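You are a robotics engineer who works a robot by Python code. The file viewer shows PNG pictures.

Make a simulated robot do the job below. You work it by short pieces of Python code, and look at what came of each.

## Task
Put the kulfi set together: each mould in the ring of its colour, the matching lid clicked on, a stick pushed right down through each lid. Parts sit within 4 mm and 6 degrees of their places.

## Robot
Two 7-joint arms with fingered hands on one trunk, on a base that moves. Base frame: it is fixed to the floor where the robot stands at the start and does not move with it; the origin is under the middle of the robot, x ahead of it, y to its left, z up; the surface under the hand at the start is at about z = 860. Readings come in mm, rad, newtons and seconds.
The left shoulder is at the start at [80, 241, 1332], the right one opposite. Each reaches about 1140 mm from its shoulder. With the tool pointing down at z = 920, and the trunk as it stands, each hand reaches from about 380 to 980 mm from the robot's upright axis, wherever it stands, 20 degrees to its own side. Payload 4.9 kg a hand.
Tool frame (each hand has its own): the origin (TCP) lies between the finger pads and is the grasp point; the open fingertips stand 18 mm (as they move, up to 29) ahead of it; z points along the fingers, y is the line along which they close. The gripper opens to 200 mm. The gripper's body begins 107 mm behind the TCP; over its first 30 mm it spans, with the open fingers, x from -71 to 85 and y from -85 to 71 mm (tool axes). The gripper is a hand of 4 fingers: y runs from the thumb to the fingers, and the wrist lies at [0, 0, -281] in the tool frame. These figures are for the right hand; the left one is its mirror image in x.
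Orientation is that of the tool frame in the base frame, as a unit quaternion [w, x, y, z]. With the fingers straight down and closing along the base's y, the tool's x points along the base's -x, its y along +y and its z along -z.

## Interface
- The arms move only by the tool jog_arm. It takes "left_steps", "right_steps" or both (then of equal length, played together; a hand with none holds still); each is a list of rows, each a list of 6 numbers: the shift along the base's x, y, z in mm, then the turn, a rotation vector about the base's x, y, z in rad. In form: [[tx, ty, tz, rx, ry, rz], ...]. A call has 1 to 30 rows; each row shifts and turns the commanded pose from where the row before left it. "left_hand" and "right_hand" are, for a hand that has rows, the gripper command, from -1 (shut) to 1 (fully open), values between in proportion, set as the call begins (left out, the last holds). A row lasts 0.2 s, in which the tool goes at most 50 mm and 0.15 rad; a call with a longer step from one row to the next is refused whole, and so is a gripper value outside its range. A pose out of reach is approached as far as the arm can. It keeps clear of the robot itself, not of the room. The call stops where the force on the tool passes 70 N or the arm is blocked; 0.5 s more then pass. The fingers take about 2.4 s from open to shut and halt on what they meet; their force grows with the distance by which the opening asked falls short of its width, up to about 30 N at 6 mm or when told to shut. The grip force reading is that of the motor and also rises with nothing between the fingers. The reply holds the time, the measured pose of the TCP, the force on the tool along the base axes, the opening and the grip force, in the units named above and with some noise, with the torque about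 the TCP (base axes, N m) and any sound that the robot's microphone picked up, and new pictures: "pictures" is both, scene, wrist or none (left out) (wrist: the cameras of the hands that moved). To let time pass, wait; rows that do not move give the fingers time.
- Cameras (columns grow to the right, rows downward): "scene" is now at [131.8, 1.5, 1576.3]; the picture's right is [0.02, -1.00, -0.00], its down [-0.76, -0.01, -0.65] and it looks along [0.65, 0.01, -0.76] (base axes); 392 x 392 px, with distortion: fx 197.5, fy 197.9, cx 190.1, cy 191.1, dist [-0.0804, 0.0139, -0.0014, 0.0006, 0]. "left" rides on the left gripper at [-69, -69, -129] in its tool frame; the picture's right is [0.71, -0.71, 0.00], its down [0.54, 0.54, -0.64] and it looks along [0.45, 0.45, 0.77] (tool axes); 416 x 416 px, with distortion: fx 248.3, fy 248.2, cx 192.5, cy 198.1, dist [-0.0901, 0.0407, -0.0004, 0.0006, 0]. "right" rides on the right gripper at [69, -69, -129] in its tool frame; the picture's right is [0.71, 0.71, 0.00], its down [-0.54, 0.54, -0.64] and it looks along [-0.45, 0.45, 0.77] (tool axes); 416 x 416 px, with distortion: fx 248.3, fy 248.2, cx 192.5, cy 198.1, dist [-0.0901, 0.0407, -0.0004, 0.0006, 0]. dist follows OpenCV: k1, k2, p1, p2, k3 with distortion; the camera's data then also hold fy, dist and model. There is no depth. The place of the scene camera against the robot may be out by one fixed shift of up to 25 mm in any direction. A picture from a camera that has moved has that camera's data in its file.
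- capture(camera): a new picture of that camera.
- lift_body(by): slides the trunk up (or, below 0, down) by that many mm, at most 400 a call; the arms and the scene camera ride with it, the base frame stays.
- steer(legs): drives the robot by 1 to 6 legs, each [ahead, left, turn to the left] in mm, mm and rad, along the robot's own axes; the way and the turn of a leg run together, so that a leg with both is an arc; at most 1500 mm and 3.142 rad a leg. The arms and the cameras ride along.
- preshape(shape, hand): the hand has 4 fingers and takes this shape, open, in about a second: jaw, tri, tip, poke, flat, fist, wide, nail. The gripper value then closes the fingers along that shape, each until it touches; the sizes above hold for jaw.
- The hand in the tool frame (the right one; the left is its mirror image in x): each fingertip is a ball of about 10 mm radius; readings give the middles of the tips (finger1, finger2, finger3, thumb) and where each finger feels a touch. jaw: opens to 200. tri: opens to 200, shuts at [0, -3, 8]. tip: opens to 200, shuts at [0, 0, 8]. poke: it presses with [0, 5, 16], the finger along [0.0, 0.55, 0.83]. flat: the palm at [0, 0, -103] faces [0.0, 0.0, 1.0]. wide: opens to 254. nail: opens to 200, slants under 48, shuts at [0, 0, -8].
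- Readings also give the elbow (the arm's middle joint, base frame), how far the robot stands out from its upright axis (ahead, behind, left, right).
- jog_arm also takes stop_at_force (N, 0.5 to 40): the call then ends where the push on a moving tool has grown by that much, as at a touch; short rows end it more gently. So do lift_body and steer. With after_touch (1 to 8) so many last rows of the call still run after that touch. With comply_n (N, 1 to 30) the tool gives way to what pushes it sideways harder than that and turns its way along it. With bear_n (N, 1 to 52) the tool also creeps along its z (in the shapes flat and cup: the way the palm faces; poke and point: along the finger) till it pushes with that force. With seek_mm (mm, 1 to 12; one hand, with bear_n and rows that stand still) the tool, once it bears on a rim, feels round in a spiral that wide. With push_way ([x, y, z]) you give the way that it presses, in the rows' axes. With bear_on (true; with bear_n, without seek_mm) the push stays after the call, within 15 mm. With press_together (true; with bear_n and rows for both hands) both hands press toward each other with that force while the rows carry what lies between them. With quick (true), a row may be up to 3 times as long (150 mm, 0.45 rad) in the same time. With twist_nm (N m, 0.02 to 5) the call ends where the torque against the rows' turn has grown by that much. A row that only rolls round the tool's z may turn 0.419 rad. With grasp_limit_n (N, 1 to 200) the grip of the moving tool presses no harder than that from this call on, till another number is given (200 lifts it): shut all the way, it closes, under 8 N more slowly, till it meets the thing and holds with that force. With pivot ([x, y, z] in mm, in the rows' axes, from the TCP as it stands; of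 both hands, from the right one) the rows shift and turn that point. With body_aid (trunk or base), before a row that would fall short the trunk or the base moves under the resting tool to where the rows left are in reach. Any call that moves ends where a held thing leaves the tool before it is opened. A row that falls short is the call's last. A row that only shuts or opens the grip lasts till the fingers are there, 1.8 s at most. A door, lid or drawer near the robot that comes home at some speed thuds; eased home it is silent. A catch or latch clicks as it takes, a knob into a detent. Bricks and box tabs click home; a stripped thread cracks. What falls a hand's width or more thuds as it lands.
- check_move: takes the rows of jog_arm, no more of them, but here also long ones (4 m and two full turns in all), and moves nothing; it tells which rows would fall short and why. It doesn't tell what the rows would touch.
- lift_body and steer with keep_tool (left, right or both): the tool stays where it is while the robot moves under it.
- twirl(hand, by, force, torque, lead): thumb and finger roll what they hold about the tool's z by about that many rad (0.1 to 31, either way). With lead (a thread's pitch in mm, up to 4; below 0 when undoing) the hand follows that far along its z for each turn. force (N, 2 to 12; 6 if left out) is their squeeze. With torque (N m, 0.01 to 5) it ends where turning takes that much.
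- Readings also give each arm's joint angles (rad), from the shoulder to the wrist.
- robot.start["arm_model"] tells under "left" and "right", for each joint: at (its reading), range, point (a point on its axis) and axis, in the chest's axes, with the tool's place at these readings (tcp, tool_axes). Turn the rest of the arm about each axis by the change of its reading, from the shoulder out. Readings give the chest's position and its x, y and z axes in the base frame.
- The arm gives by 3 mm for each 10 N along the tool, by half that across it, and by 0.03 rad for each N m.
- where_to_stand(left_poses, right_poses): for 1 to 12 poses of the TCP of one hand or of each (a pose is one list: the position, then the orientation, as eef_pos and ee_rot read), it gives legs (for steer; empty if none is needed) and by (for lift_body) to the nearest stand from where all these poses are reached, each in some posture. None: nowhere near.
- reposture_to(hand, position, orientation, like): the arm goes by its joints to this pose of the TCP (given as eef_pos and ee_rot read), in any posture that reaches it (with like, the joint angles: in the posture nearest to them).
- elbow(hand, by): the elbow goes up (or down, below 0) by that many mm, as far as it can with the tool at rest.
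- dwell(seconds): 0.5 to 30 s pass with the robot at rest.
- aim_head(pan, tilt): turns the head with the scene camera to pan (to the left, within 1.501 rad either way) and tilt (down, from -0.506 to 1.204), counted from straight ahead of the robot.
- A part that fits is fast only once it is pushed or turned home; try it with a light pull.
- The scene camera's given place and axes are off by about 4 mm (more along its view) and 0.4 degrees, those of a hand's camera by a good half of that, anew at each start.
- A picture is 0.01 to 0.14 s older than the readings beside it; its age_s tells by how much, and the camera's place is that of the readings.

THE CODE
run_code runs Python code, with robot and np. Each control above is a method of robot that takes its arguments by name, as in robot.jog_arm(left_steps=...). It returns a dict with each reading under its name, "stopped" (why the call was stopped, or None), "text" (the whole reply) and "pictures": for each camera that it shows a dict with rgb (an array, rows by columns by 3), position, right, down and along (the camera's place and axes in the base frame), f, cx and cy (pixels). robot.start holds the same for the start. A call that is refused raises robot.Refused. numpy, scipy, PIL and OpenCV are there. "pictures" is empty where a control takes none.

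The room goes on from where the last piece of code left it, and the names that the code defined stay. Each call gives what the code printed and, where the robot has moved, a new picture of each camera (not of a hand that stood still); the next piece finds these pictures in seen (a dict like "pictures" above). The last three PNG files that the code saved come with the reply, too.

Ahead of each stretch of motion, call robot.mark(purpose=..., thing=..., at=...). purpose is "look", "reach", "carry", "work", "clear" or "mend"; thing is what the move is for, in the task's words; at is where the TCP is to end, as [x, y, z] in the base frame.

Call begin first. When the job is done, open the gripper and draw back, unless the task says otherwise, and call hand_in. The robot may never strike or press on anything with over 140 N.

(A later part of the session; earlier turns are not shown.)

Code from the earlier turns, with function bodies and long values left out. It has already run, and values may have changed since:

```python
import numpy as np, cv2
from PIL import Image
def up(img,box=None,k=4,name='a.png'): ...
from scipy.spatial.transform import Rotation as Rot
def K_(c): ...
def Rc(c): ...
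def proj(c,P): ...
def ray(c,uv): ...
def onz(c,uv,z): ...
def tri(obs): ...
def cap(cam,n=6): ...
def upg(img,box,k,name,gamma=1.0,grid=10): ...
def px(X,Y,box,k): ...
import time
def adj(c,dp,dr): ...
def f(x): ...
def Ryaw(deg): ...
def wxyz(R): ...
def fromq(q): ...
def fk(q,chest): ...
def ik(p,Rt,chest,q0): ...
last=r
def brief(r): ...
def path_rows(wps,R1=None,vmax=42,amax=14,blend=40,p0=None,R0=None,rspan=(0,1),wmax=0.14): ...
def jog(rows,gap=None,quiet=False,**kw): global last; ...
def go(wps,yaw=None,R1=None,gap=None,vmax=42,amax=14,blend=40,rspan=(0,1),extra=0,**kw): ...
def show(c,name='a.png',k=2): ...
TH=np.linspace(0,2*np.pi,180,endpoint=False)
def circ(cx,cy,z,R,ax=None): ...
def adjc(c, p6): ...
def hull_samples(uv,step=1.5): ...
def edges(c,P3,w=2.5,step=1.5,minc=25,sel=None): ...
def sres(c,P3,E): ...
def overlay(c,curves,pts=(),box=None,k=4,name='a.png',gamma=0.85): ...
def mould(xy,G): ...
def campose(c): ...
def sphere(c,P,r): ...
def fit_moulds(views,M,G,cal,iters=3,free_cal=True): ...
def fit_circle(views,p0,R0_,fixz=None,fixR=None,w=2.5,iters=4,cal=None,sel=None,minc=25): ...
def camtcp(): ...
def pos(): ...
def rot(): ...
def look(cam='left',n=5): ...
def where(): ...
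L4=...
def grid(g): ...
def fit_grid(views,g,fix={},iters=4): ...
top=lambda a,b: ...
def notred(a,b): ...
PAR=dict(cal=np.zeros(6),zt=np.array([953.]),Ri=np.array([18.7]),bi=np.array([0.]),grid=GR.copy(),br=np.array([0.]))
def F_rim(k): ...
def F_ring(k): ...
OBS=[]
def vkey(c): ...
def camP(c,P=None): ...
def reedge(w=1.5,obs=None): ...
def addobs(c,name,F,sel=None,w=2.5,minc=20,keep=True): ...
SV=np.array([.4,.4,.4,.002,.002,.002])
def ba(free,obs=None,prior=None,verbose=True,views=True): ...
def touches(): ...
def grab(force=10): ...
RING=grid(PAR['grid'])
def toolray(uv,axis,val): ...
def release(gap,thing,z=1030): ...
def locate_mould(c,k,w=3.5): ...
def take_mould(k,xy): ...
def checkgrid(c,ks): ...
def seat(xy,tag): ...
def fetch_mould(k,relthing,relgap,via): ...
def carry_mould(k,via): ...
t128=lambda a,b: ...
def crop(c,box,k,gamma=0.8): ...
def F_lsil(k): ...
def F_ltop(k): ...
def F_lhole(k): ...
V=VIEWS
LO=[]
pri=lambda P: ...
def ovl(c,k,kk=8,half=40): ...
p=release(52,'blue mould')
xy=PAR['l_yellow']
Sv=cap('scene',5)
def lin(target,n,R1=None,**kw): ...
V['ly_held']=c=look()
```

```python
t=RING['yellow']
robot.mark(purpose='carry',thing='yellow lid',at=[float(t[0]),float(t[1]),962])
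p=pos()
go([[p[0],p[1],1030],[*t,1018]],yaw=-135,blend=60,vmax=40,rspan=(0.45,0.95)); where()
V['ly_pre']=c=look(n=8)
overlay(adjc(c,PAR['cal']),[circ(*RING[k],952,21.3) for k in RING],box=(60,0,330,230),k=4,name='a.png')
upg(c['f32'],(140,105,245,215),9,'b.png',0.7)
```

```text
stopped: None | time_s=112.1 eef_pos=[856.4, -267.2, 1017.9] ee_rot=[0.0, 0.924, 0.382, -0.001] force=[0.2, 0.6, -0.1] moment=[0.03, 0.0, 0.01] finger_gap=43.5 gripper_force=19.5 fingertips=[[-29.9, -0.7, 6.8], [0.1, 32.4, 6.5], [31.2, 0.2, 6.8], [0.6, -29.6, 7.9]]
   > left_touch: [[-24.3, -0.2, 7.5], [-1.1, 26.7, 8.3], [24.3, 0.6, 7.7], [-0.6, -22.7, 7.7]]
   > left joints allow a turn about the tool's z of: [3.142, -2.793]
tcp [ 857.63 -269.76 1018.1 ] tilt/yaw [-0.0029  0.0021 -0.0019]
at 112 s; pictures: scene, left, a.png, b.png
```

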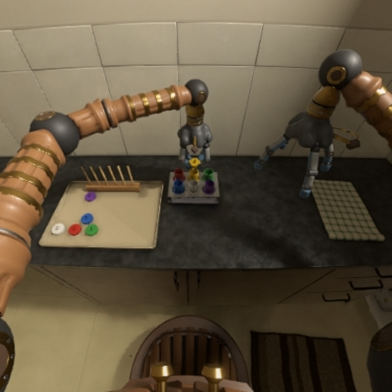

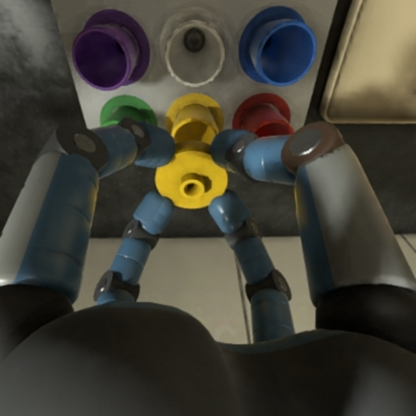

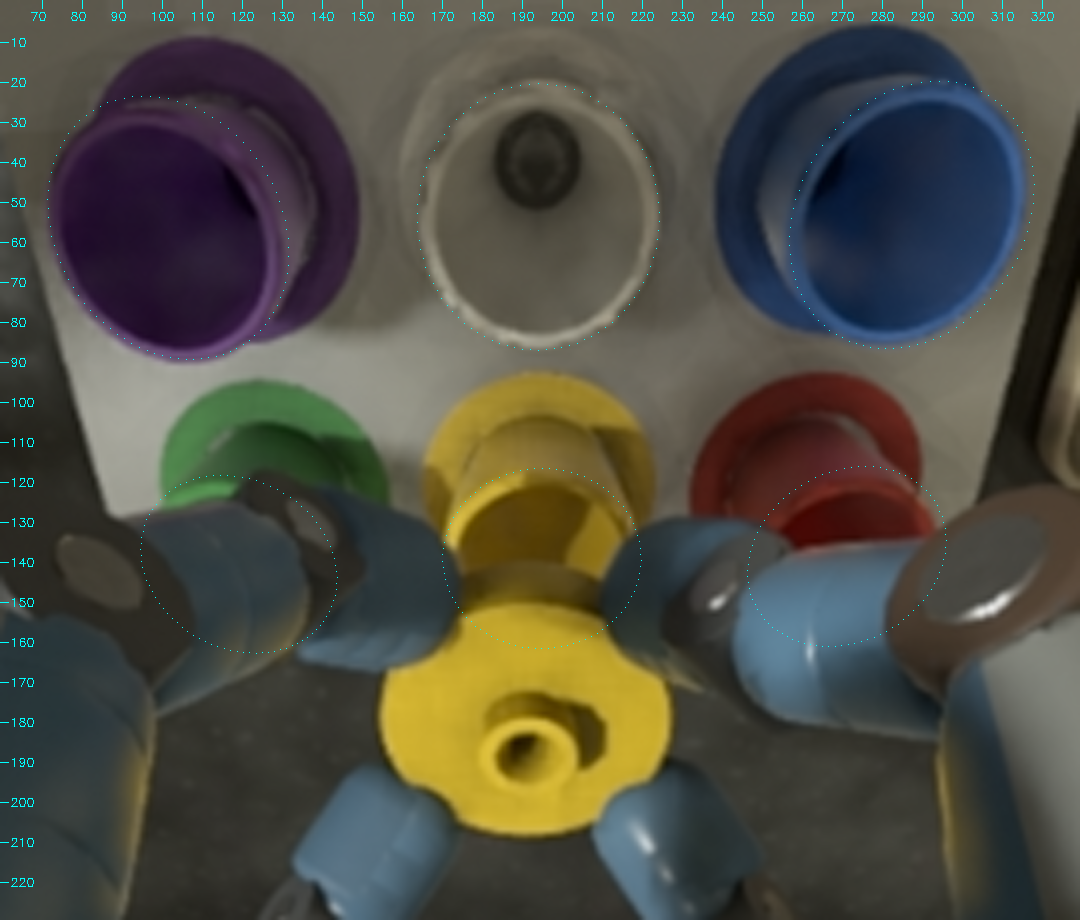

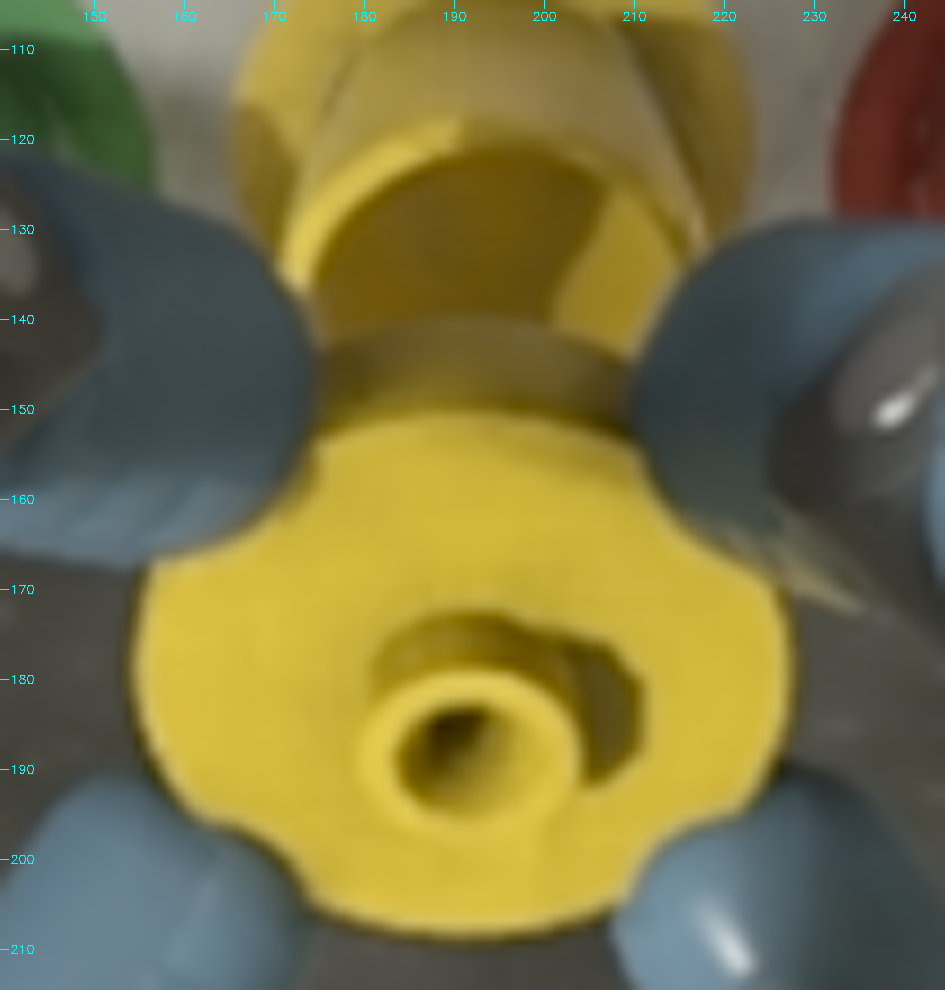

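```python
class Rec(dict):
    def __init__(s,d): super().__init__(d); s.used=set()
    def __getitem__(s,k): s.used.add(k); return super().__getitem__(k)
def ores(o,P):
    if 'fn' in o: return np.atleast_1d(o['fn'](P))
    k=vkey(o['c']); cc=adjc(o['c'],P['cal']+P[k]); P3,b=o['F'](P)
    return (sres(cc,P3,o['E'])-b)/o.get('sig',0.25)
def gn(free,obs,iters=6,verbose=True,views=True,show_obs=False):
    obs=[o for o in obs if 'fn' in o or len(o['E'])>3]
    vs=sorted({vkey(o['c']) for o in obs if 'c' in o}) if views else []
    obs=obs+[dict(name=k,fn=(lambda P,k=k:P[k]/SV)) for k in vs]
    free=list(free)+vs; ix={};n=0
    for k in free: ix[k]=n; n+=len(PAR[k]); PAR[k]=np.array(PAR[k],float)
    for it in range(iters):
        H=np.eye(n)*1e-6; g=np.zeros(n); cost=0; stats=[]
        for o in obs:
            if 'c' in o: vkey(o['c'])
            P=Rec(PAR); r=ores(o,P); cols=[];J=[]
            for k in P.used:
                if k not in ix: continue
                for j in range(len(PAR[k])):
                    Q_=dict(PAR); v=PAR[k].copy(); v[j]+=1e-5; Q_[k]=v
                    J.append((ores(o,Q_)-r)/1e-5); cols.append(ix[k]+j)
            if not cols: continue
            J=np.array(J).T
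            w=np.ones(len(r)) if 'fn' in o else min(1,o.get('neff',15)/len(r))/(1+(r/1.5)**2)
            H[np.ix_(cols,cols)]+=J.T@(J*w[:,None]); g[cols]+=J.T@(w*r); cost+=(w*r*r).sum()
            if 'fn' not in o: stats.append((o['name'],len(r),round(float(np.median(abs(r))*.25),2)))
        d=-np.linalg.solve(H,g)
        for k in free: PAR[k]=PAR[k]+d[ix[k]:ix[k]+len(PAR[k])]
    C=np.linalg.inv(H); sd=np.sqrt(np.diag(C))
    if verbose:
        for k in free:
            if k not in vs: print(k,PAR[k].round(4 if k=='cal' else 2),'+-',sd[ix[k]:ix[k]+len(PAR[k])].round(4 if k=='cal' else 2))
        if vs: print('view rms',np.sqrt(np.mean([PAR[k]**2 for k in vs],0)).round(4),'cost',round(cost,1))
        if show_obs: print(stats)
        else: print('poor:',[s for s in stats if s[2]>0.3])
    return C,ix
def pri(name,fn): return dict(name=name,fn=fn)
PRI=[pri('cal',lambda P:P['cal']/np.array([1.5]*3+[.003]*3)),pri('bi',lambda P:P['bi']/.3),pri('br',lambda P:P['br']/.2),
     pri('floor',lambda P:(P['lid'][0]-864.3)/0.5)]
MO=[]
PAR['m_yellow']=np.array([721.7,284.7]);PAR['m_blue']=np.array([721.5,213.3]);PAR['m_purple']=np.array([723.,141.9])
for k,views in {'yellow':['y_up','yellow_dn'],'purple':['purple_up','purple_dn'],'blue':['blue_up','blue_dn','white_up']}.items():
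    for n in views: MO.append(addobs(V[n],n+k,F_rim(k),w=3,keep=False,minc=15,sel=(lambda a,b:a[0]<128) if n=='white_up' else None))
# held moulds: centre on the fingers' middle, still standing on the tray
HM={'red':(L4,[-1.15,0.5]),'green':(V['g_held'],[0.1,1.75]),'yellow':(V['yellow_held'],[0.6,0.7]),'purple':(V['purple_held'],[-0.1,-0.6]),'blue':(V['blue_held'],[-0.6,0.0])}
for k,(c,off) in HM.items():
    ctr=c['tcp']+c['rot'].apply([*off,8]); PAR['h_'+k]=np.r_[ctr[:2]]
    MO.append(addobs(c,'held'+k,(lambda P,k=k:(circ(*P['h_'+k],P['zt'][0],P['Ri'][0]),P['bi'][0])),w=4,keep=False,minc=15))
    def fn(P,k=k,c=c,off=off):
        p,R=campose(adjc(c,P[vkey(c)])); return (P['h_'+k]-(p+R.apply([*off,8]))[:2])/0.5
    vkey(c); PRI.append(pri('axis'+k,fn))
LO.append(addobs(V['ly_dn'],'lydn_top',F_ltop('yellow'),w=3,keep=False)); LO.append(addobs(V['ly_dn'],'lydn_sil',F_lsil('yellow'),w=3,keep=False))
LO.append(addobs(V['ly_up'],'lyup_sil',F_lsil('yellow'),w=2,keep=False,sel=lambda a,b:abs(b[1])>0.5))
for n,ks in {'yellow_pre':['purple','blue'],'yellow_set':['purple','blue'],'g_set':['purple'],'ly_pre':[]}.items():
    for k in ks: MO.append(addobs(V[n],n+k,F_ring(k),w=3,keep=False))
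ALL=[o for o in OBS if o['name']!='L0white']+LO+MO
FREE=['cal','zt','Ri','bi','br','grid','lid']+['m_'+k for k in ['red','green','purple','blue','yellow']]+['l_'+k for k in RING]+['h_'+k for k in HM]
t0=time.time(); gn(FREE,ALL+PRI,iters=4,verbose=False); reedge(2,ALL); gn(FREE,ALL+PRI,iters=3,verbose=False); reedge(1.5,ALL); gn(FREE,ALL+PRI,iters=4); print(time.time()-t0)
```

```text
cal [-0.1495 -0.0072 -0.8753 -0.0045 -0.0014 -0.0001] +- [0.2441 0.4216 0.5205 0.001  0.001  0.001 ]
zt [954.8] +- [0.55]
Ri [17.98] +- [0.08]
bi [0.22] +- [0.07]
br [0.07] +- [0.08]
grid [ 825.97 -268.89    0.01   66.18  911.56   28.88] +- [0.41 0.28 0.   0.18 0.83 0.11]
lid [864.23 876.88  24.39 885.29   4.99] +- [0.48 0.5  0.04 0.5  0.02]
m_red [587.24 -49.28] +- [0.29 0.27]
m_green [675.72  79.42] +- [0.25 0.24]
m_purple [722.75 140.87] +- [0.25 0.27]
m_blue [722.19 213.05] +- [0.28 0.29]
m_yellow [721.46 285.3 ] +- [0.33 0.32]
l_red [603.   211.01] +- [0.34 0.3 ]
l_yellow [760.92 -36.35] +- [0.4  0.33]
l_green [603.72 139.07] +- [0.32 0.31]
l_blue [656.12 178.22] +- [0.32 0.3 ]
l_white [602.08 282.94] +- [0.38 0.33]
l_purple [773.94 204.38] +- [0.39 0.42]
h_red [588.28 -50.08] +- [0.36 0.34]
h_green [678.43  79.15] +- [0.53 0.54]
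h_yellow [722.05 284.35] +- [0.35 0.35]
h_purple [723.06 142.23] +- [0.31 0.34]
h_blue [722.41 213.49] +- [0.3  0.33]
view rms [0.2901 0.3387 0.3169 0.0013 0.0012 0.0008] cost 578.9
poor: [('L1green', 46, 0.35), ('yhblue', 143, 0.34)]
12.60677719116211
at 112 s; pictures: none, as the robot has not moved
```

```python
def circT(p,tilt,dz,R):
    P=np.c_[R*np.cos(TH),R*np.sin(TH),np.full(len(TH),dz)]
    return Rot.from_rotvec([tilt[0],tilt[1],0]).apply(P)+p
def hidden_by_tips(c,uv,r=13.0):
    d=ray(c,uv)[0]
    for t in c['tips']:
        u=np.array([t[0],t[1],0]);u/=np.linalg.norm(u)
        for s in np.linspace(0,1,5):
            P=c['tcp']+c['rot'].apply(t+s*(u*20+np.array([0,0,-18])))
            if np.linalg.norm(np.cross(P-c['position'],d))<r: return True
    return False
def fit_heldlid(c,dz,name=None):
    L=PAR['lid']; key='hl'; PAR[key]=np.r_[c['tcp']+[0,0,dz],0,0]
    vis=lambda a,b: not hidden_by_tips(c,a)
    Ft=lambda P:(circT(P[key][:3],P[key][3:],0,L[2]),0.)
    Fh=lambda P:(circT(P[key][:3],P[key][3:],L[3]-L[1],L[4]),0.)
    Fb=lambda P:(circT(P[key][:3],P[key][3:],L[0]-L[1],L[2]),0.)
    os_=[addobs(c,'top',Ft,sel=vis,w=4,keep=False,minc=15)]
    pr=[pri('z',lambda P:(P[key][2]-c['tcp'][2]-dz)/0.8),pri('t',lambda P:P[key][3:]/0.03)]
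    gn([key],os_+pr,iters=4,verbose=False,views=False); reedge(2,os_); gn([key],os_+pr,iters=3,verbose=False,views=False)
    os_+=[addobs(c,'hole',Fh,w=1.5,keep=False,minc=15),addobs(c,'bot',Fb,w=1.8,keep=False,minc=10,sel=lambda a,b:vis(a,b) and b[1]<-0.8)]
    os_[1]['neff']=5; os_[2]['neff']=3
    gn([key],os_+pr,iters=4,verbose=False,views=False)
    h=PAR[key].copy()
    print('held lid rel tcp',(h[:3]-c['tcp']).round(2),'tilt',h[3:].round(3),[(len(o['E']),round(float(np.median(abs(ores(o,PAR)))*.25),2)) for o in os_ if len(o['E'])])
    return h,os_
RO=20.75
def fit_rim(c,k,xy0,z=955.0,sel=None,w=3):
    key='s_'+k; PAR[key]=np.array(xy0,float)
    s=lambda a,b: (not hidden_by_tips(c,a,12.5)) and (sel is None or sel(a,b))
    Fi=lambda P:(circ(*P[key],z,P['Ri'][0]),P['bi'][0])
    os_=[addobs(c,'in'+k,Fi,sel=s,w=w,keep=False,minc=12)]
    gn([key],os_,iters=4,verbose=False,views=False); reedge(1.5,os_); gn([key],os_,iters=4,verbose=False,views=False)
    print(k,'rim',PAR[key].round(2),[(len(o['E']),round(float(np.median(abs(ores(o,PAR)))*.25),2)) for o in os_ if len(o['E'])])
    return PAR[key].copy(),os_
RING=grid(PAR['grid']); print({k:v.round(1) for k,v in RING.items()})
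c=V['ly_pre']
h,ho=fit_heldlid(c,-5.7)
rims={};ro=[]
for k in ['yellow','purple','white','blue']:
    rims[k],o=fit_rim(c,k,RING[k],sel=(lambda a,b:a[1]<138) if k=='yellow' else None); ro+=o
overlay(camP(c),[o['F'](PAR)[0] for o in ho+ro]+[circ(*v,955,RO) for v in rims.values()],[o['E'] for o in ho+ro],box=(140,105,245,215),k=9,name='a.png',gamma=.7)
overlay(camP(c),[o['F'](PAR)[0] for o in ho+ro]+[circ(*v,955,RO) for v in rims.values()],[o['E'] for o in ho+ro],box=(65,0,325,100),k=5,name='b.png',gamma=.6)
```

```text
{'red': array([ 858.2, -202.3]), 'yellow': array([ 859.1, -268.5]), 'green': array([ 859.9, -334.6]), 'blue': array([ 792.1, -203.1]), 'white': array([ 792.9, -269.3]), 'purple': array([ 793.7, -335.5])}
held lid rel tcp [ 1.34 -1.45 -5.71] tilt [0.    0.016] [(56, 0.11), (23, 0.41), (20, 0.58)]
yellow rim [ 858.2  -268.64] [(34, 0.12)]
purple rim [ 794.32 -335.43] [(109, 0.09)]
white rim [ 792.38 -268.98] [(108, 0.11)]
blue rim [ 791.3  -204.77] [(115, 0.09)]
at 112 s; pictures: a.png, b.png
```

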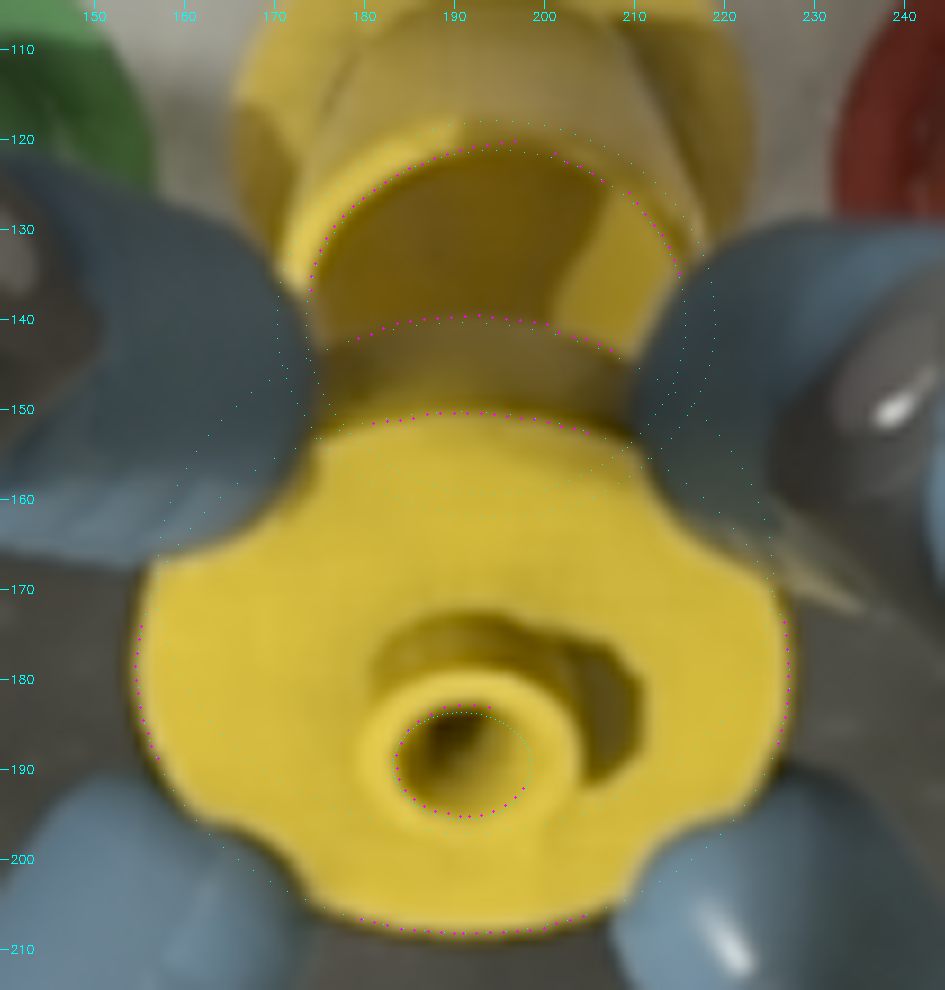

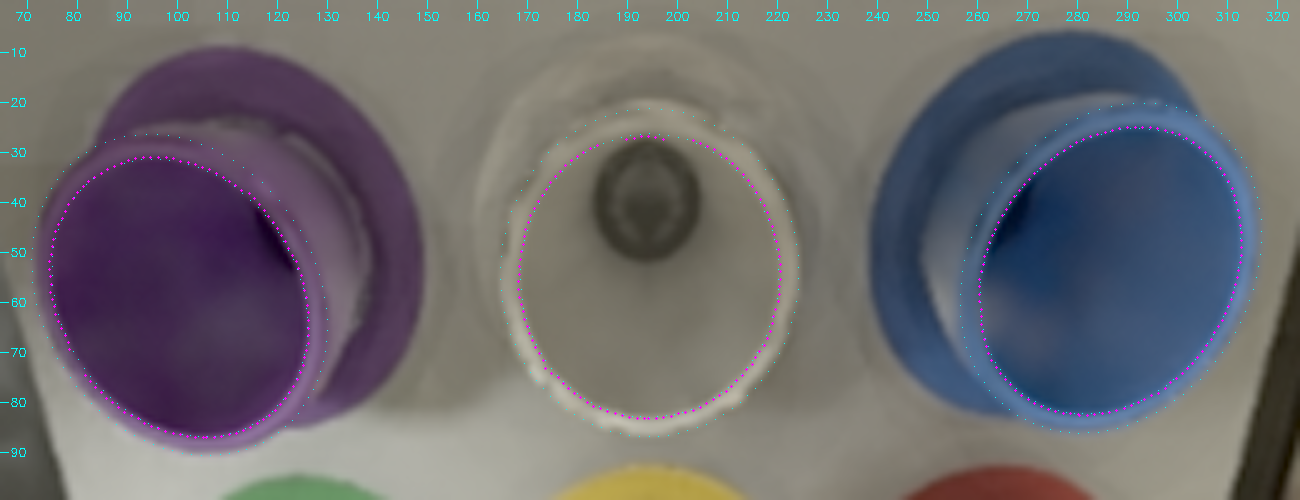

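```python
STATE={k:'open' for k in RING}   # open / lid / stick
RIM={k:RING[k].copy() for k in RING}
def fill(mask,c,P3):
    q=(P3-c['position'])@Rc(c).T
    if (q[:,2]<15).any(): P3=P3[q[:,2]>=15]
    if len(P3)<3: return
    q=(P3-c['position'])@Rc(c).T; P3=P3[np.hypot(q[:,0],q[:,1])/q[:,2]<1.6]
    if len(P3)<3: return
    cv2.fillConvexPoly(mask,cv2.convexHull(np.round(proj(c,P3)).astype(np.int32)),1)
def finger_mask(c):
    cc=adjc(c,PAR['cal']); m=np.zeros((416,416),np.uint8)
    for t in c['tips']:
        r=np.hypot(t[0],t[1]); u=np.array([t[0],t[1],0])/r; z=np.array([0,0,1.])
        ch=[(t,11.5),(u*(49+(r-27.5)*.85)+z*(-7.9-(r-27.5)*.165),14.5),(u*(65+(r-27.5)*.665)+z*(-47.4-(r-27.5)*.14),16.5),(u*52+z*-107,17)]
        S=[sphere(cc,c['tcp']+c['rot'].apply(p),rr) for p,rr in ch]
        for a,b in zip(S[:-1],S[1:]): fill(m,cc,np.r_[a,b])
    m[296:]=1
    return m
def scene_mask(c,held=None,skip=(),lowonly=False):
    cc=adjc(c,PAR['cal']); m=finger_mask(c)
    for k in RING:
        if k in skip: continue
        if not lowonly: fill(m,cc,np.r_[circ(*RIM[k],955,21),circ(*RIM[k],911.6,19.5)])
        if STATE[k]!='open': fill(m,cc,np.r_[circ(*RIM[k],958,24.6),circ(*RIM[k],945,24.6),circ(*RIM[k],967,8)])
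        if STATE[k]=='stick': fill(m,cc,np.r_[circ(*RIM[k],958,3.5),circ(*RIM[k],1022,3.5)])
    if held is not None: fill(m,cc,held)
    return m
def selmask(m,d=3):
    m=cv2.dilate(m,cv2.getStructuringElement(cv2.MORPH_ELLIPSE,(2*d+1,2*d+1)))
    def s(a,b):
        u,v=int(round(a[0])),int(round(a[1])); return 0<=u<416 and 0<=v<416 and not m[v,u]
    return s
def localise(c,held=None,verbose=True):
    s=selmask(scene_mask(c,held)); k_=vkey(c); PAR[k_]=np.zeros(6)
    os_=[addobs(c,k,F_ring(k),sel=s,w=3,keep=False,minc=14) for k in RING if k!='white']
    gn([],os_,iters=4,verbose=False); reedge(1.5,os_); gn([],os_,iters=4,verbose=False)
    p,R=campose(adjc(c,PAR[k_])); c['tcp0']=c.get('tcp0',c['tcp']); c['tcp'],c['rot']=p,R
    if verbose: print('localised',p.round(2),'shift',(p-c['tcp0']).round(2),[(o['name'],len(o['E']),round(float(np.median(abs(ores(o,PAR)))*.25),2)) for o in os_ if len(o['E'])>3])
    return os_
def lidshape(c,dz=-5.7): return np.r_[circ(*(c['tcp']+[0,0,dz]),26),circ(*(c['tcp']+[0,0,dz-12.7]),26),circ(*(c['tcp']+[0,0,dz+9]),9)]
c=V['ly_pre']; lo=localise(c,lidshape(c))
h,ho=fit_heldlid(c,-5.7)
for k in ['yellow','purple','white','blue']: RIM[k],o=fit_rim(c,k,RING[k],sel=(lambda a,b:a[1]<138) if k=='yellow' else None)
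off=h[:3]-c['tcp']; d=np.r_[RIM['yellow']-h[:2],979.5-c['tcp'][2]]; print('move',d.round(2))
im=c['rgb'].copy(); im[scene_mask(c,lidshape(c))>0]//=2; Image.fromarray(cv2.resize(im,None,fx=2,fy=2)).save('b.png')
if np.linalg.norm(d[:2])<4.5:
    go([pos()+d],yaw=-135,vmax=14,amax=6,quiet=True); where()
    V['ly_lo']=c=look(n=8); lo=localise(c,lidshape(c)); h,ho=fit_heldlid(c,-5.7); print('error',(h[:2]-RIM['yellow']).round(2))
    overlay(camP(c),[o['F'](PAR)[0] for o in ho]+[circ(*RIM['yellow'],955,RO)],[o['E'] for o in ho+lo],box=(60,0,330,230),k=4,name='a.png',gamma=.7)
```

```text
localised [ 857.11 -269.63 1018.02] shift [-0.53  0.13 -0.07] [('red', 57, 0.06), ('yellow', 71, 0.1), ('green', 52, 0.08), ('blue', 93, 0.08), ('purple', 92, 0.06)]
held lid rel tcp [ 1.3  -1.46 -5.66] tilt [0.001 0.018] [(56, 0.1), (23, 0.42), (20, 0.57)]
yellow rim [ 857.56 -268.5 ] [(33, 0.11)]
purple rim [ 793.68 -335.27] [(109, 0.09)]
white rim [ 791.75 -268.82] [(109, 0.11)]
blue rim [ 790.68 -204.59] [(115, 0.1)]
move [ -0.84   2.59 -38.52]
tcp [ 856.67 -267.4   979.58] tilt/yaw [-0.002  -0.0029 -0.0014]
localised [ 856.46 -266.92  979.17] shift [-0.22  0.48 -0.41] [('red', 29, 0.05), ('yellow', 45, 0.14), ('blue', 108, 0.06), ('purple', 108, 0.06)]
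held lid rel tcp [ 1.4  -1.21 -5.64] tilt [-0.002  0.013] [(56, 0.1), (25, 0.42), (12, 0.46)]
error [0.3  0.37]
at 114 s; pictures: scene, left, b.png, a.png
```

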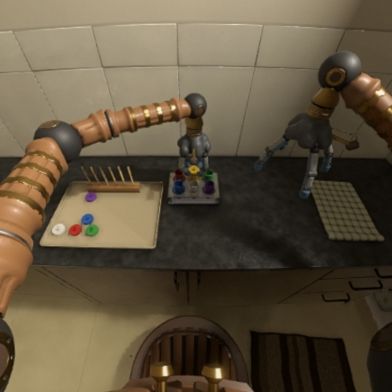

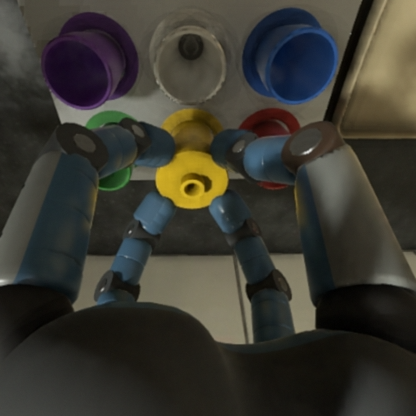

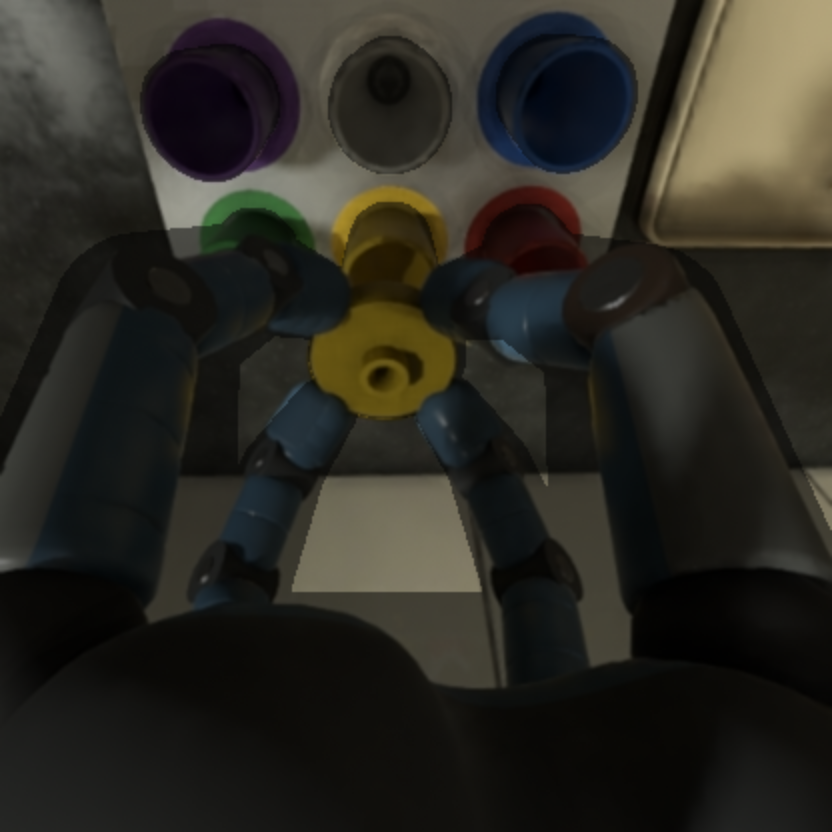

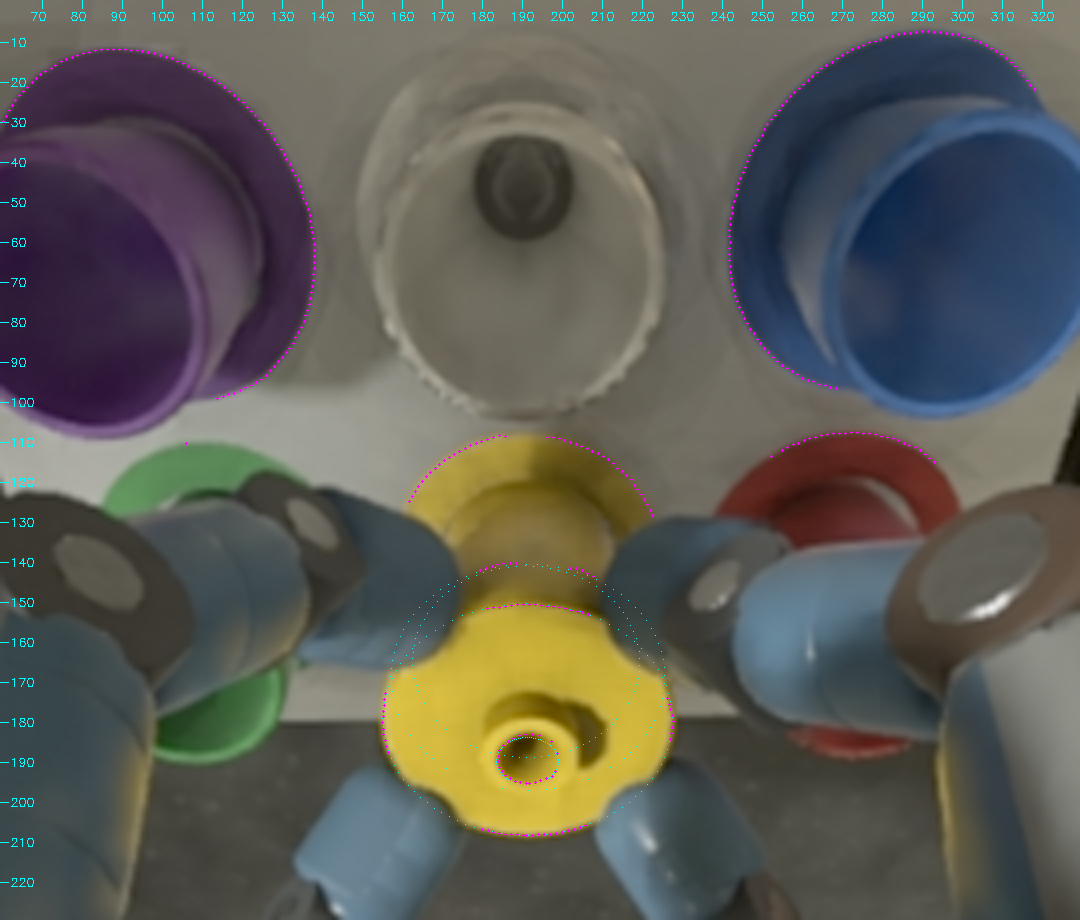

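```python
robot.mark(purpose='work',thing='yellow lid',at=[856.3,-267.3,963])
jog([[-0.03,-0.04,-2,0,0,0]]*10,stop_at_force=6); where()
V['ly_t']=c=look(); lo=localise(c,lidshape(c)); h,ho=fit_heldlid(c,-5.7); print('error',(h[:2]-RIM['yellow']).round(2),'lid top z',h[2].round(2))
upg(c['f32'],(120,95,265,225),7,'a.png',0.7)
```

```text
stopped: stopped in row 10 (left hand): the force on the tool changed by as much as was asked; the commanded pose now lies on the row's line, as far along as the tool got | time_s=116.2 eef_pos=[856.5, -265.0, 963.0] ee_rot=[0.001, 0.924, 0.382, 0.001] force=[0.7, 0.8, 1.7] moment=[0.0, 0.0, 0.01] finger_gap=43.5 gripper_force=20.1 fingertips=[[-29.9, -0.7, 6.8], [-1.9, 31.8, 6.3], [31.1, -0.4, 7.2], [-0.1, -28.5, 7.5]]
   > left_touch: [[-24.0, -1.3, 7.5], [0.3, 25.5, 8.7], [25.0, 0.6, 7.8], [-0.5, -22.5, 7.9]]
   > left joints allow a turn about the tool's z of: [3.142, -2.793]
   > heard: snap
   > stopped in row 10 (left hand): the force on the tool changed by as much as was asked; the commanded pose now lies on the row's line, as far along as the tool got
tcp [ 857.06 -266.74  964.07] tilt/yaw [-0.0008 -0.0027 -0.0014]
localised [ 856.32 -267.1   964.15] shift [-0.73 -0.36  0.08] [('yellow', 29, 0.09), ('green', 5, 0.07), ('blue', 115, 0.07), ('purple', 117, 0.08)]
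held lid rel tcp [ 2.02 -1.52 -6.48] tilt [-0.001  0.012] [(53, 0.14), (26, 0.37), (4, 0.47)]
error [ 0.79 -0.12] lid top z 957.66
at 116 s; pictures: scene, left, a.png
```

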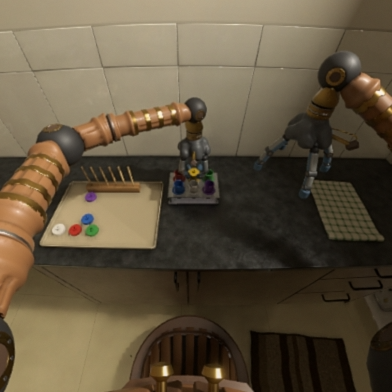

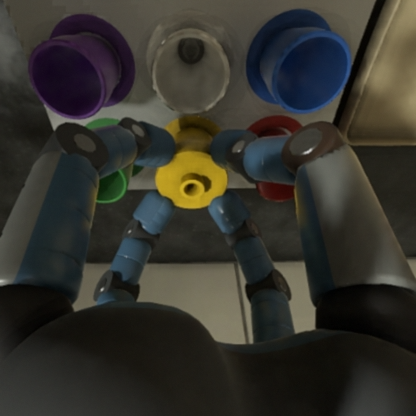

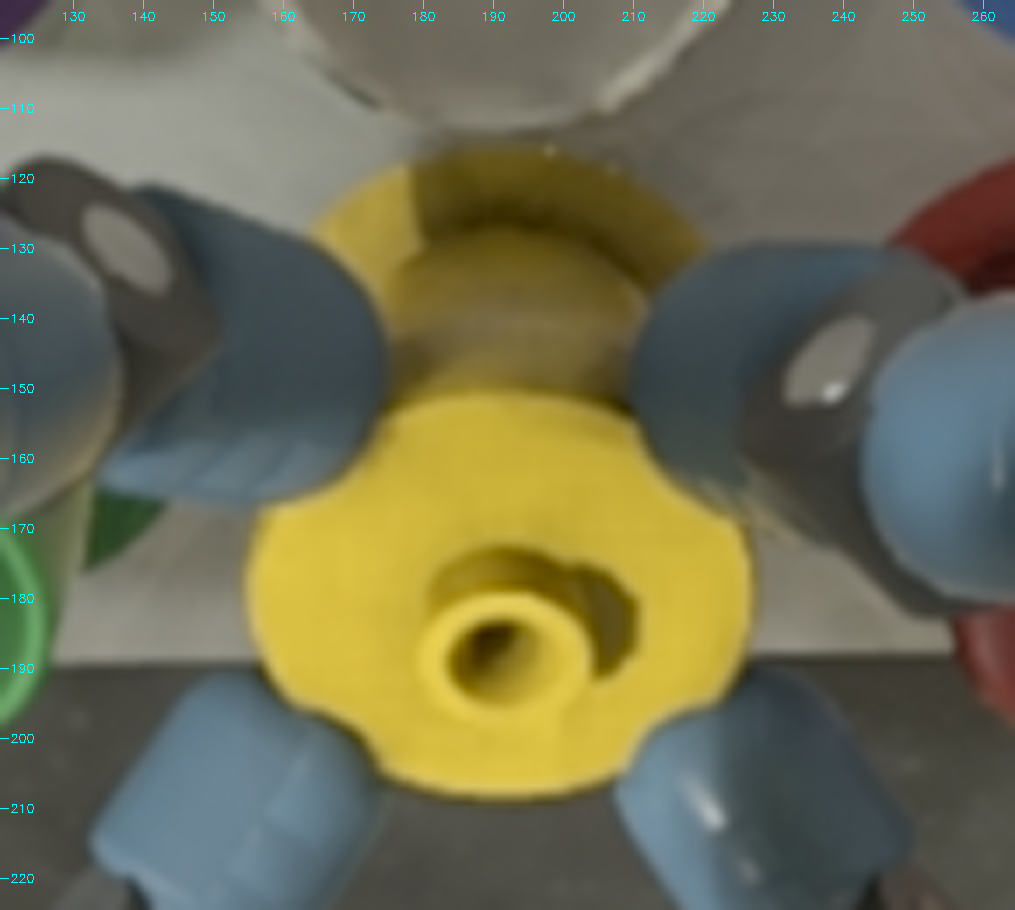

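```python
jog([[0,0,-1.5,0,0,0]]*4,stop_at_force=12); where()
V['ly_t2']=c=look(); lo=localise(c,lidshape(c)); h,ho=fit_heldlid(c,-5.7); print('error',(h[:2]-RIM['yellow']).round(2),'lid top z',h[2].round(2))
```

```text
stopped: stopped in row 4 (left hand): the force on the tool changed by as much as was asked; the commanded pose now lies on the row's line, as far along as the tool got | time_s=117.9 eef_pos=[856.7, -265.0, 962.9] ee_rot=[0.001, 0.924, 0.382, 0.001] force=[0.2, -0.3, 1.9] moment=[-0.01, 0.03, -0.01] finger_gap=43.8 gripper_force=19.7 fingertips=[[-29.9, -0.7, 6.8], [-1.9, 31.8, 6.3], [31.1, -0.4, 7.2], [-0.1, -28.5, 7.5]]
   > left_touch: [[-23.1, -1.2, 8.1], [-1.4, 26.1, 7.9], [23.9, 1.8, 8.1], [-0.3, -23.7, 7.4]]
   > left joints allow a turn about the tool's z of: [3.142, -2.793]
   > stopped in row 4 (left hand): the force on the tool changed by as much as was asked; the commanded pose now lies on the row's line, as far along as the tool got
tcp [ 857.27 -266.73  963.98] tilt/yaw [-0.0013 -0.0029 -0.0016]
localised [ 856.47 -267.09  964.03] shift [-0.81 -0.37  0.05] [('yellow', 30, 0.12), ('green', 4, 0.08), ('blue', 114, 0.07), ('purple', 117, 0.07)]
held lid rel tcp [ 1.83 -1.61 -6.33] tilt [-0.001  0.007] [(54, 0.13), (26, 0.32), (4, 0.34)]
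error [ 0.73 -0.21] lid top z 957.71
at 118 s; pictures: scene
```

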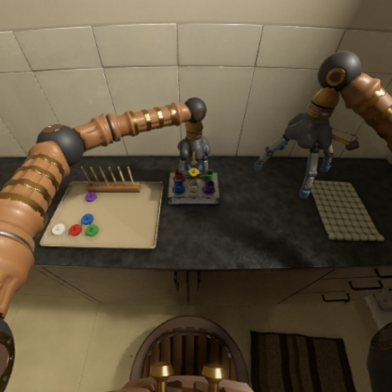

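```python
STATE['yellow']='lid'; RIM['yellow']=(RIM['yellow']+h[:2])/2
def locate_lid(c,k):
    s=selmask(finger_mask(c),1); key='l_'+k; old=PAR[key].copy()
    os_=[addobs(c,'top',F_ltop(k),sel=s,w=3,keep=False,minc=14),addobs(c,'sil',F_lsil(k),sel=lambda a,b:s(a,b) and b[1]<-0.6,w=3,keep=False,minc=14)]
    if not len(os_[0]['E']): return old
    pr=[pri('p',lambda P:(P[key]-old)/3)]
    gn([key],os_+pr,iters=4,verbose=False,views=False); reedge(1.5,os_)
    os_.append(addobs(c,'hole',F_lhole(k),sel=s,w=1.5,keep=False,minc=14)); os_[-1]['neff']=6
    gn([key],os_+pr,iters=4,verbose=False,views=False)
    print(k,'lid at',PAR[key].round(2),'was',old.round(1),[(len(o['E']),round(float(np.median(abs(ores(o,PAR)))*.25),2)) for o in os_ if len(o['E'])])
    overlay(camP(c),[o['F'](PAR)[0] for o in os_],[o['E'] for o in os_],box=(60,30,330,260),k=3,name='a.png')
    return PAR[key].copy()
p=release(58,'yellow lid')
xy=PAR['l_blue']
robot.mark(purpose='reach',thing='blue lid',at=[float(xy[0]),float(xy[1]),883])
go([[p[0],p[1],1035],[725,-80,1035],[*xy,985],[*xy,925]],yaw=-176,blend=50,vmax=46,rspan=(0.2,0.85)); where()
V['lb_up']=c=look(); xy=locate_lid(c,'blue')
```

```text
stopped: None | time_s=123.7 eef_pos=[656.1, 180.3, 924.8] ee_rot=[0.0, 0.999, 0.037, -0.001] force=[-0.9, -0.8, 0.3] moment=[-0.03, -0.02, 0.01] finger_gap=57.3 gripper_force=0.0 fingertips=[[-37.9, 0.2, 7.9], [0.0, 38.6, 8.2], [38.9, -0.5, 7.7], [-0.3, -39.9, 7.8]]
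   > left joints allow a turn about the tool's z of: [2.094, -4.014]
tcp [657.57 178.26 924.48] tilt/yaw [ 0.0034  0.0034 -0.7101]
blue lid at [655.92 178.68] was [656.1 178.2] [(90, 0.55), (24, 0.08), (26, 0.09)]
at 124 s; pictures: scene, left, a.png
```

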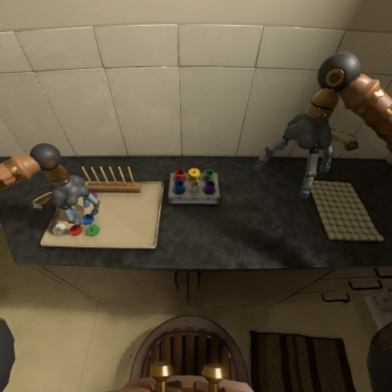

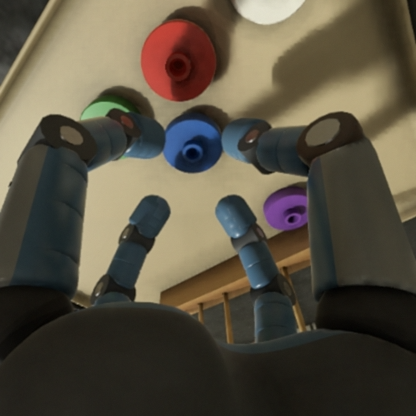

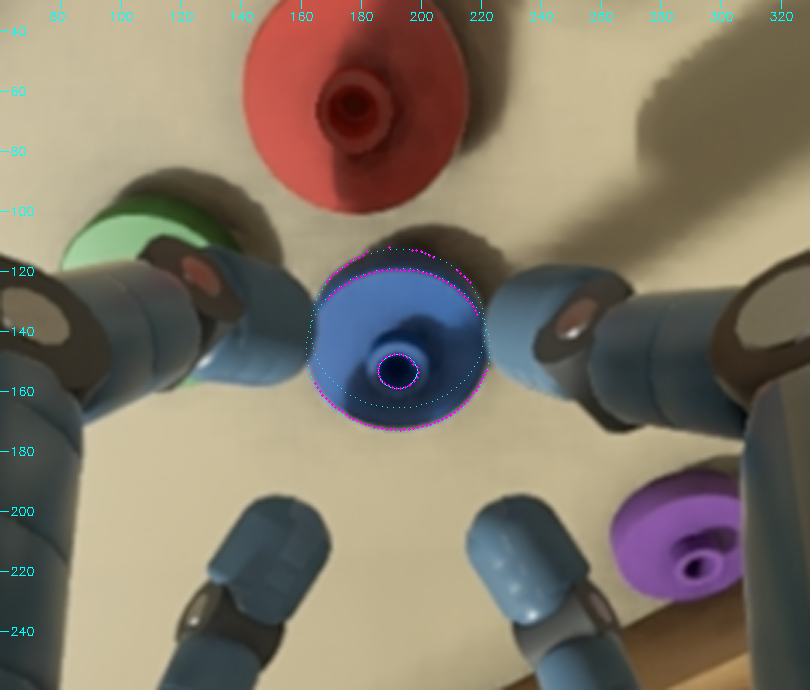

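```python
def down_and_grab(xy,yaw,tag,gap=None):
    p=pos(); n=int(np.ceil((p[2]-879)/4.8))
    lin([xy[0],xy[1],879],n,R1=Ryaw(yaw),gap=gap,stop_at_force=2.5); where()
    p=pos(); V[tag+'_dn']=look(n=3)
    if not(881.5<p[2]<886.5) or np.linalg.norm(p[:2]-xy)>2.8: show(V[tag+'_dn']); return False
    jog([[0,0,-0.8,0,0,0],[0.]*6,[0.]*6],gap=0,grasp_limit_n=20); where()
    V[tag+'_held']=c=look(n=3); upg(c['f32'],(60,30,330,260),3,'b.png',0.8)
    return touches()==4 and 40<last['left_finger_gap']<48
ok=down_and_grab(xy,-176,'lb'); print(ok)
```

```text
stopped: stopped in row 10 (left hand): the force on the tool changed by as much as was asked; the commanded pose now lies on the row's line, as far along as the tool got | time_s=126.4 eef_pos=[653.9, 179.8, 883.2] ee_rot=[-0.001, 0.999, 0.033, 0.0] force=[0.2, 0.7, 0.3] moment=[-0.01, -0.01, 0.0] finger_gap=57.3 gripper_force=0.0 fingertips=[[-38.9, -0.7, 8.0], [0.0, 38.6, 8.2], [37.7, 0.1, 7.9], [-0.3, -39.9, 7.8]]
   > left_touch: [-, -, [36.6, -2.0, 18.9], -]
   > left joints allow a turn about the tool's z of: [2.094, -4.189]
   > stopped in row 10 (left hand): the force on the tool changed by as much as was asked; the commanded pose now lies on the row's line, as far along as the tool got
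tcp [653.3  178.29 883.78] tilt/yaw [ 0.0005  0.0022 -0.7206]
stopped: None | time_s=127.7 eef_pos=[653.7, 179.9, 882.6] ee_rot=[-0.001, 0.999, 0.032, -0.002] force=[0.3, 0.6, 0.5] moment=[0.04, -0.02, -0.02] finger_gap=45.5 gripper_force=20.4 fingertips=[[-30.4, 0.6, 6.5], [0.4, 32.5, 6.8], [30.8, -0.7, 6.6], [0.1, -29.8, 6.9]]
   > left_mean force: [0.18, 0.47, 1.71]
   > left_touch: [[-23.5, 1.7, 8.6], [2.7, 24.9, 8.2], [25.0, -0.6, 7.9], [-1.3, -23.8, 8.3]]
   > left joints allow a turn about the tool's z of: [2.094, -4.189]
tcp [653.41 177.7  882.52] tilt/yaw [ 0.001   0.0038 -0.7196]
True
at 128 s; pictures: scene, left, b.png
```

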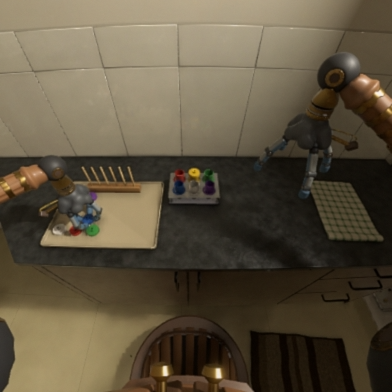

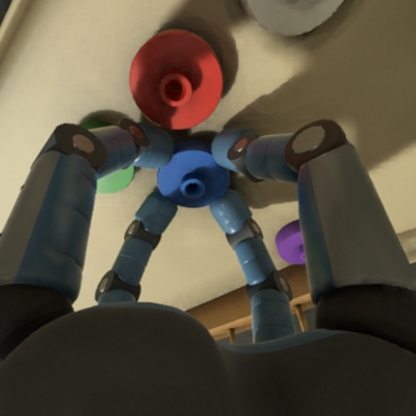

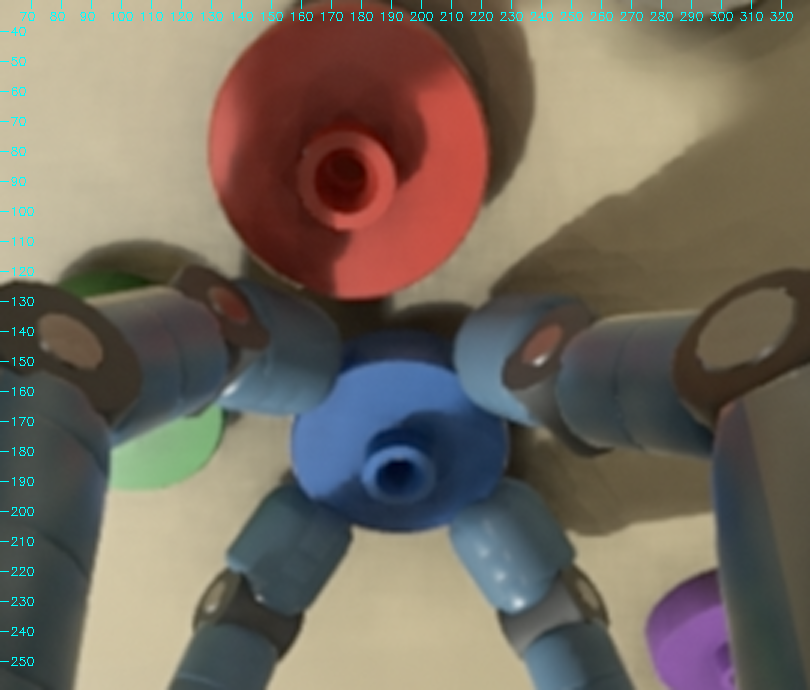

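```python
def carry_lid(k,via,tag,rspan=(0.2,0.9)):
    t=RIM[k]
    robot.mark(purpose='carry',thing=k+' lid',at=[float(t[0]),float(t[1]),964])
    p=pos()
    go([[p[0],p[1],1035]]+[[*v,1035] for v in via]+[[t[0]-1,t[1]+1,1020]],yaw=-135,blend=60,vmax=46,rspan=rspan); where()
    V[tag+'_pre']=c=look(n=8); lo=localise(c,lidshape(c)); h,ho=fit_heldlid(c,-5.9)
    s=selmask(np.maximum(finger_mask(c)*0,(lambda m:(fill(m,adjc(c,PAR['cal']),lidshape(c)),m)[1])(np.zeros((416,416),np.uint8))),2)
    old=RIM[k].copy(); r_,ro=fit_rim(c,k,RIM[k],sel=s)
    print('rim moved by',(r_-old).round(2))
    overlay(camP(c),[o['F'](PAR)[0] for o in ho+ro]+[circ(*r_,955,RO)],[o['E'] for o in ho+ro+lo],box=(130,85,255,215),k=7,name='a.png',gamma=.6)
    return c,h,r_,ro
def lower_lid(k,c,h,tag):
    d=np.r_[RIM[k]-h[:2],979.5-c['tcp'][2]]; print('move',d.round(2))
    go([pos()+d],yaw=-135,vmax=14,amax=6,quiet=True); where()
    V[tag+'_lo']=c=look(n=8); lo=localise(c,lidshape(c)); h,ho=fit_heldlid(c,-5.9); e=h[:2]-RIM[k]; print('error',e.round(2))
    overlay(camP(c),[o['F'](PAR)[0] for o in ho]+[circ(*RIM[k],955,RO)],[o['E'] for o in ho+lo],box=(60,0,330,230),k=3,name='b.png',gamma=.7)
    return e
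c,h,r_,ro=carry_lid('blue',[(720,-60)],'lb')
if np.linalg.norm(r_-RIM['blue'])<1.5 and len(ro[0]['E'])>15:
    RIM['blue']=(RIM['blue']+r_)/2
    e=lower_lid('blue',c,h,'lb')
```

```text
stopped: None | time_s=131.2 eef_pos=[791.5, -203.4, 1020.4] ee_rot=[0.001, 0.924, 0.382, 0.002] force=[1.6, -0.1, -0.5] moment=[-0.03, 0.0, 0.0] finger_gap=45.5 gripper_force=20.5 fingertips=[[-30.9, 0.2, 6.4], [0.1, 32.0, 6.6], [30.8, -0.7, 6.6], [0.1, -29.8, 6.9]]
   > left_touch: [[-23.8, 1.4, 8.2], [1.5, 25.5, 7.9], [25.5, -1.0, 8.0], [-0.3, -24.2, 8.1]]
   > left joints allow a turn about the tool's z of: [3.316, -2.618]
tcp [ 789.5  -205.54 1019.16] tilt/yaw [-0.0006 -0.0047 -0.0017]
localised [ 789.62 -205.36 1019.76] shift [0.12 0.18 0.61] [('blue', 71, 0.08), ('purple', 45, 0.09)]
held lid rel tcp [ 0.62 -0.66 -5.57] tilt [-0.004  0.001] [(55, 0.16), (27, 0.26), (12, 0.36)]
blue rim [ 789.41 -203.78] [(32, 0.37)]
rim moved by [-1.27  0.81]
at 131 s; pictures: scene, left, a.png
```

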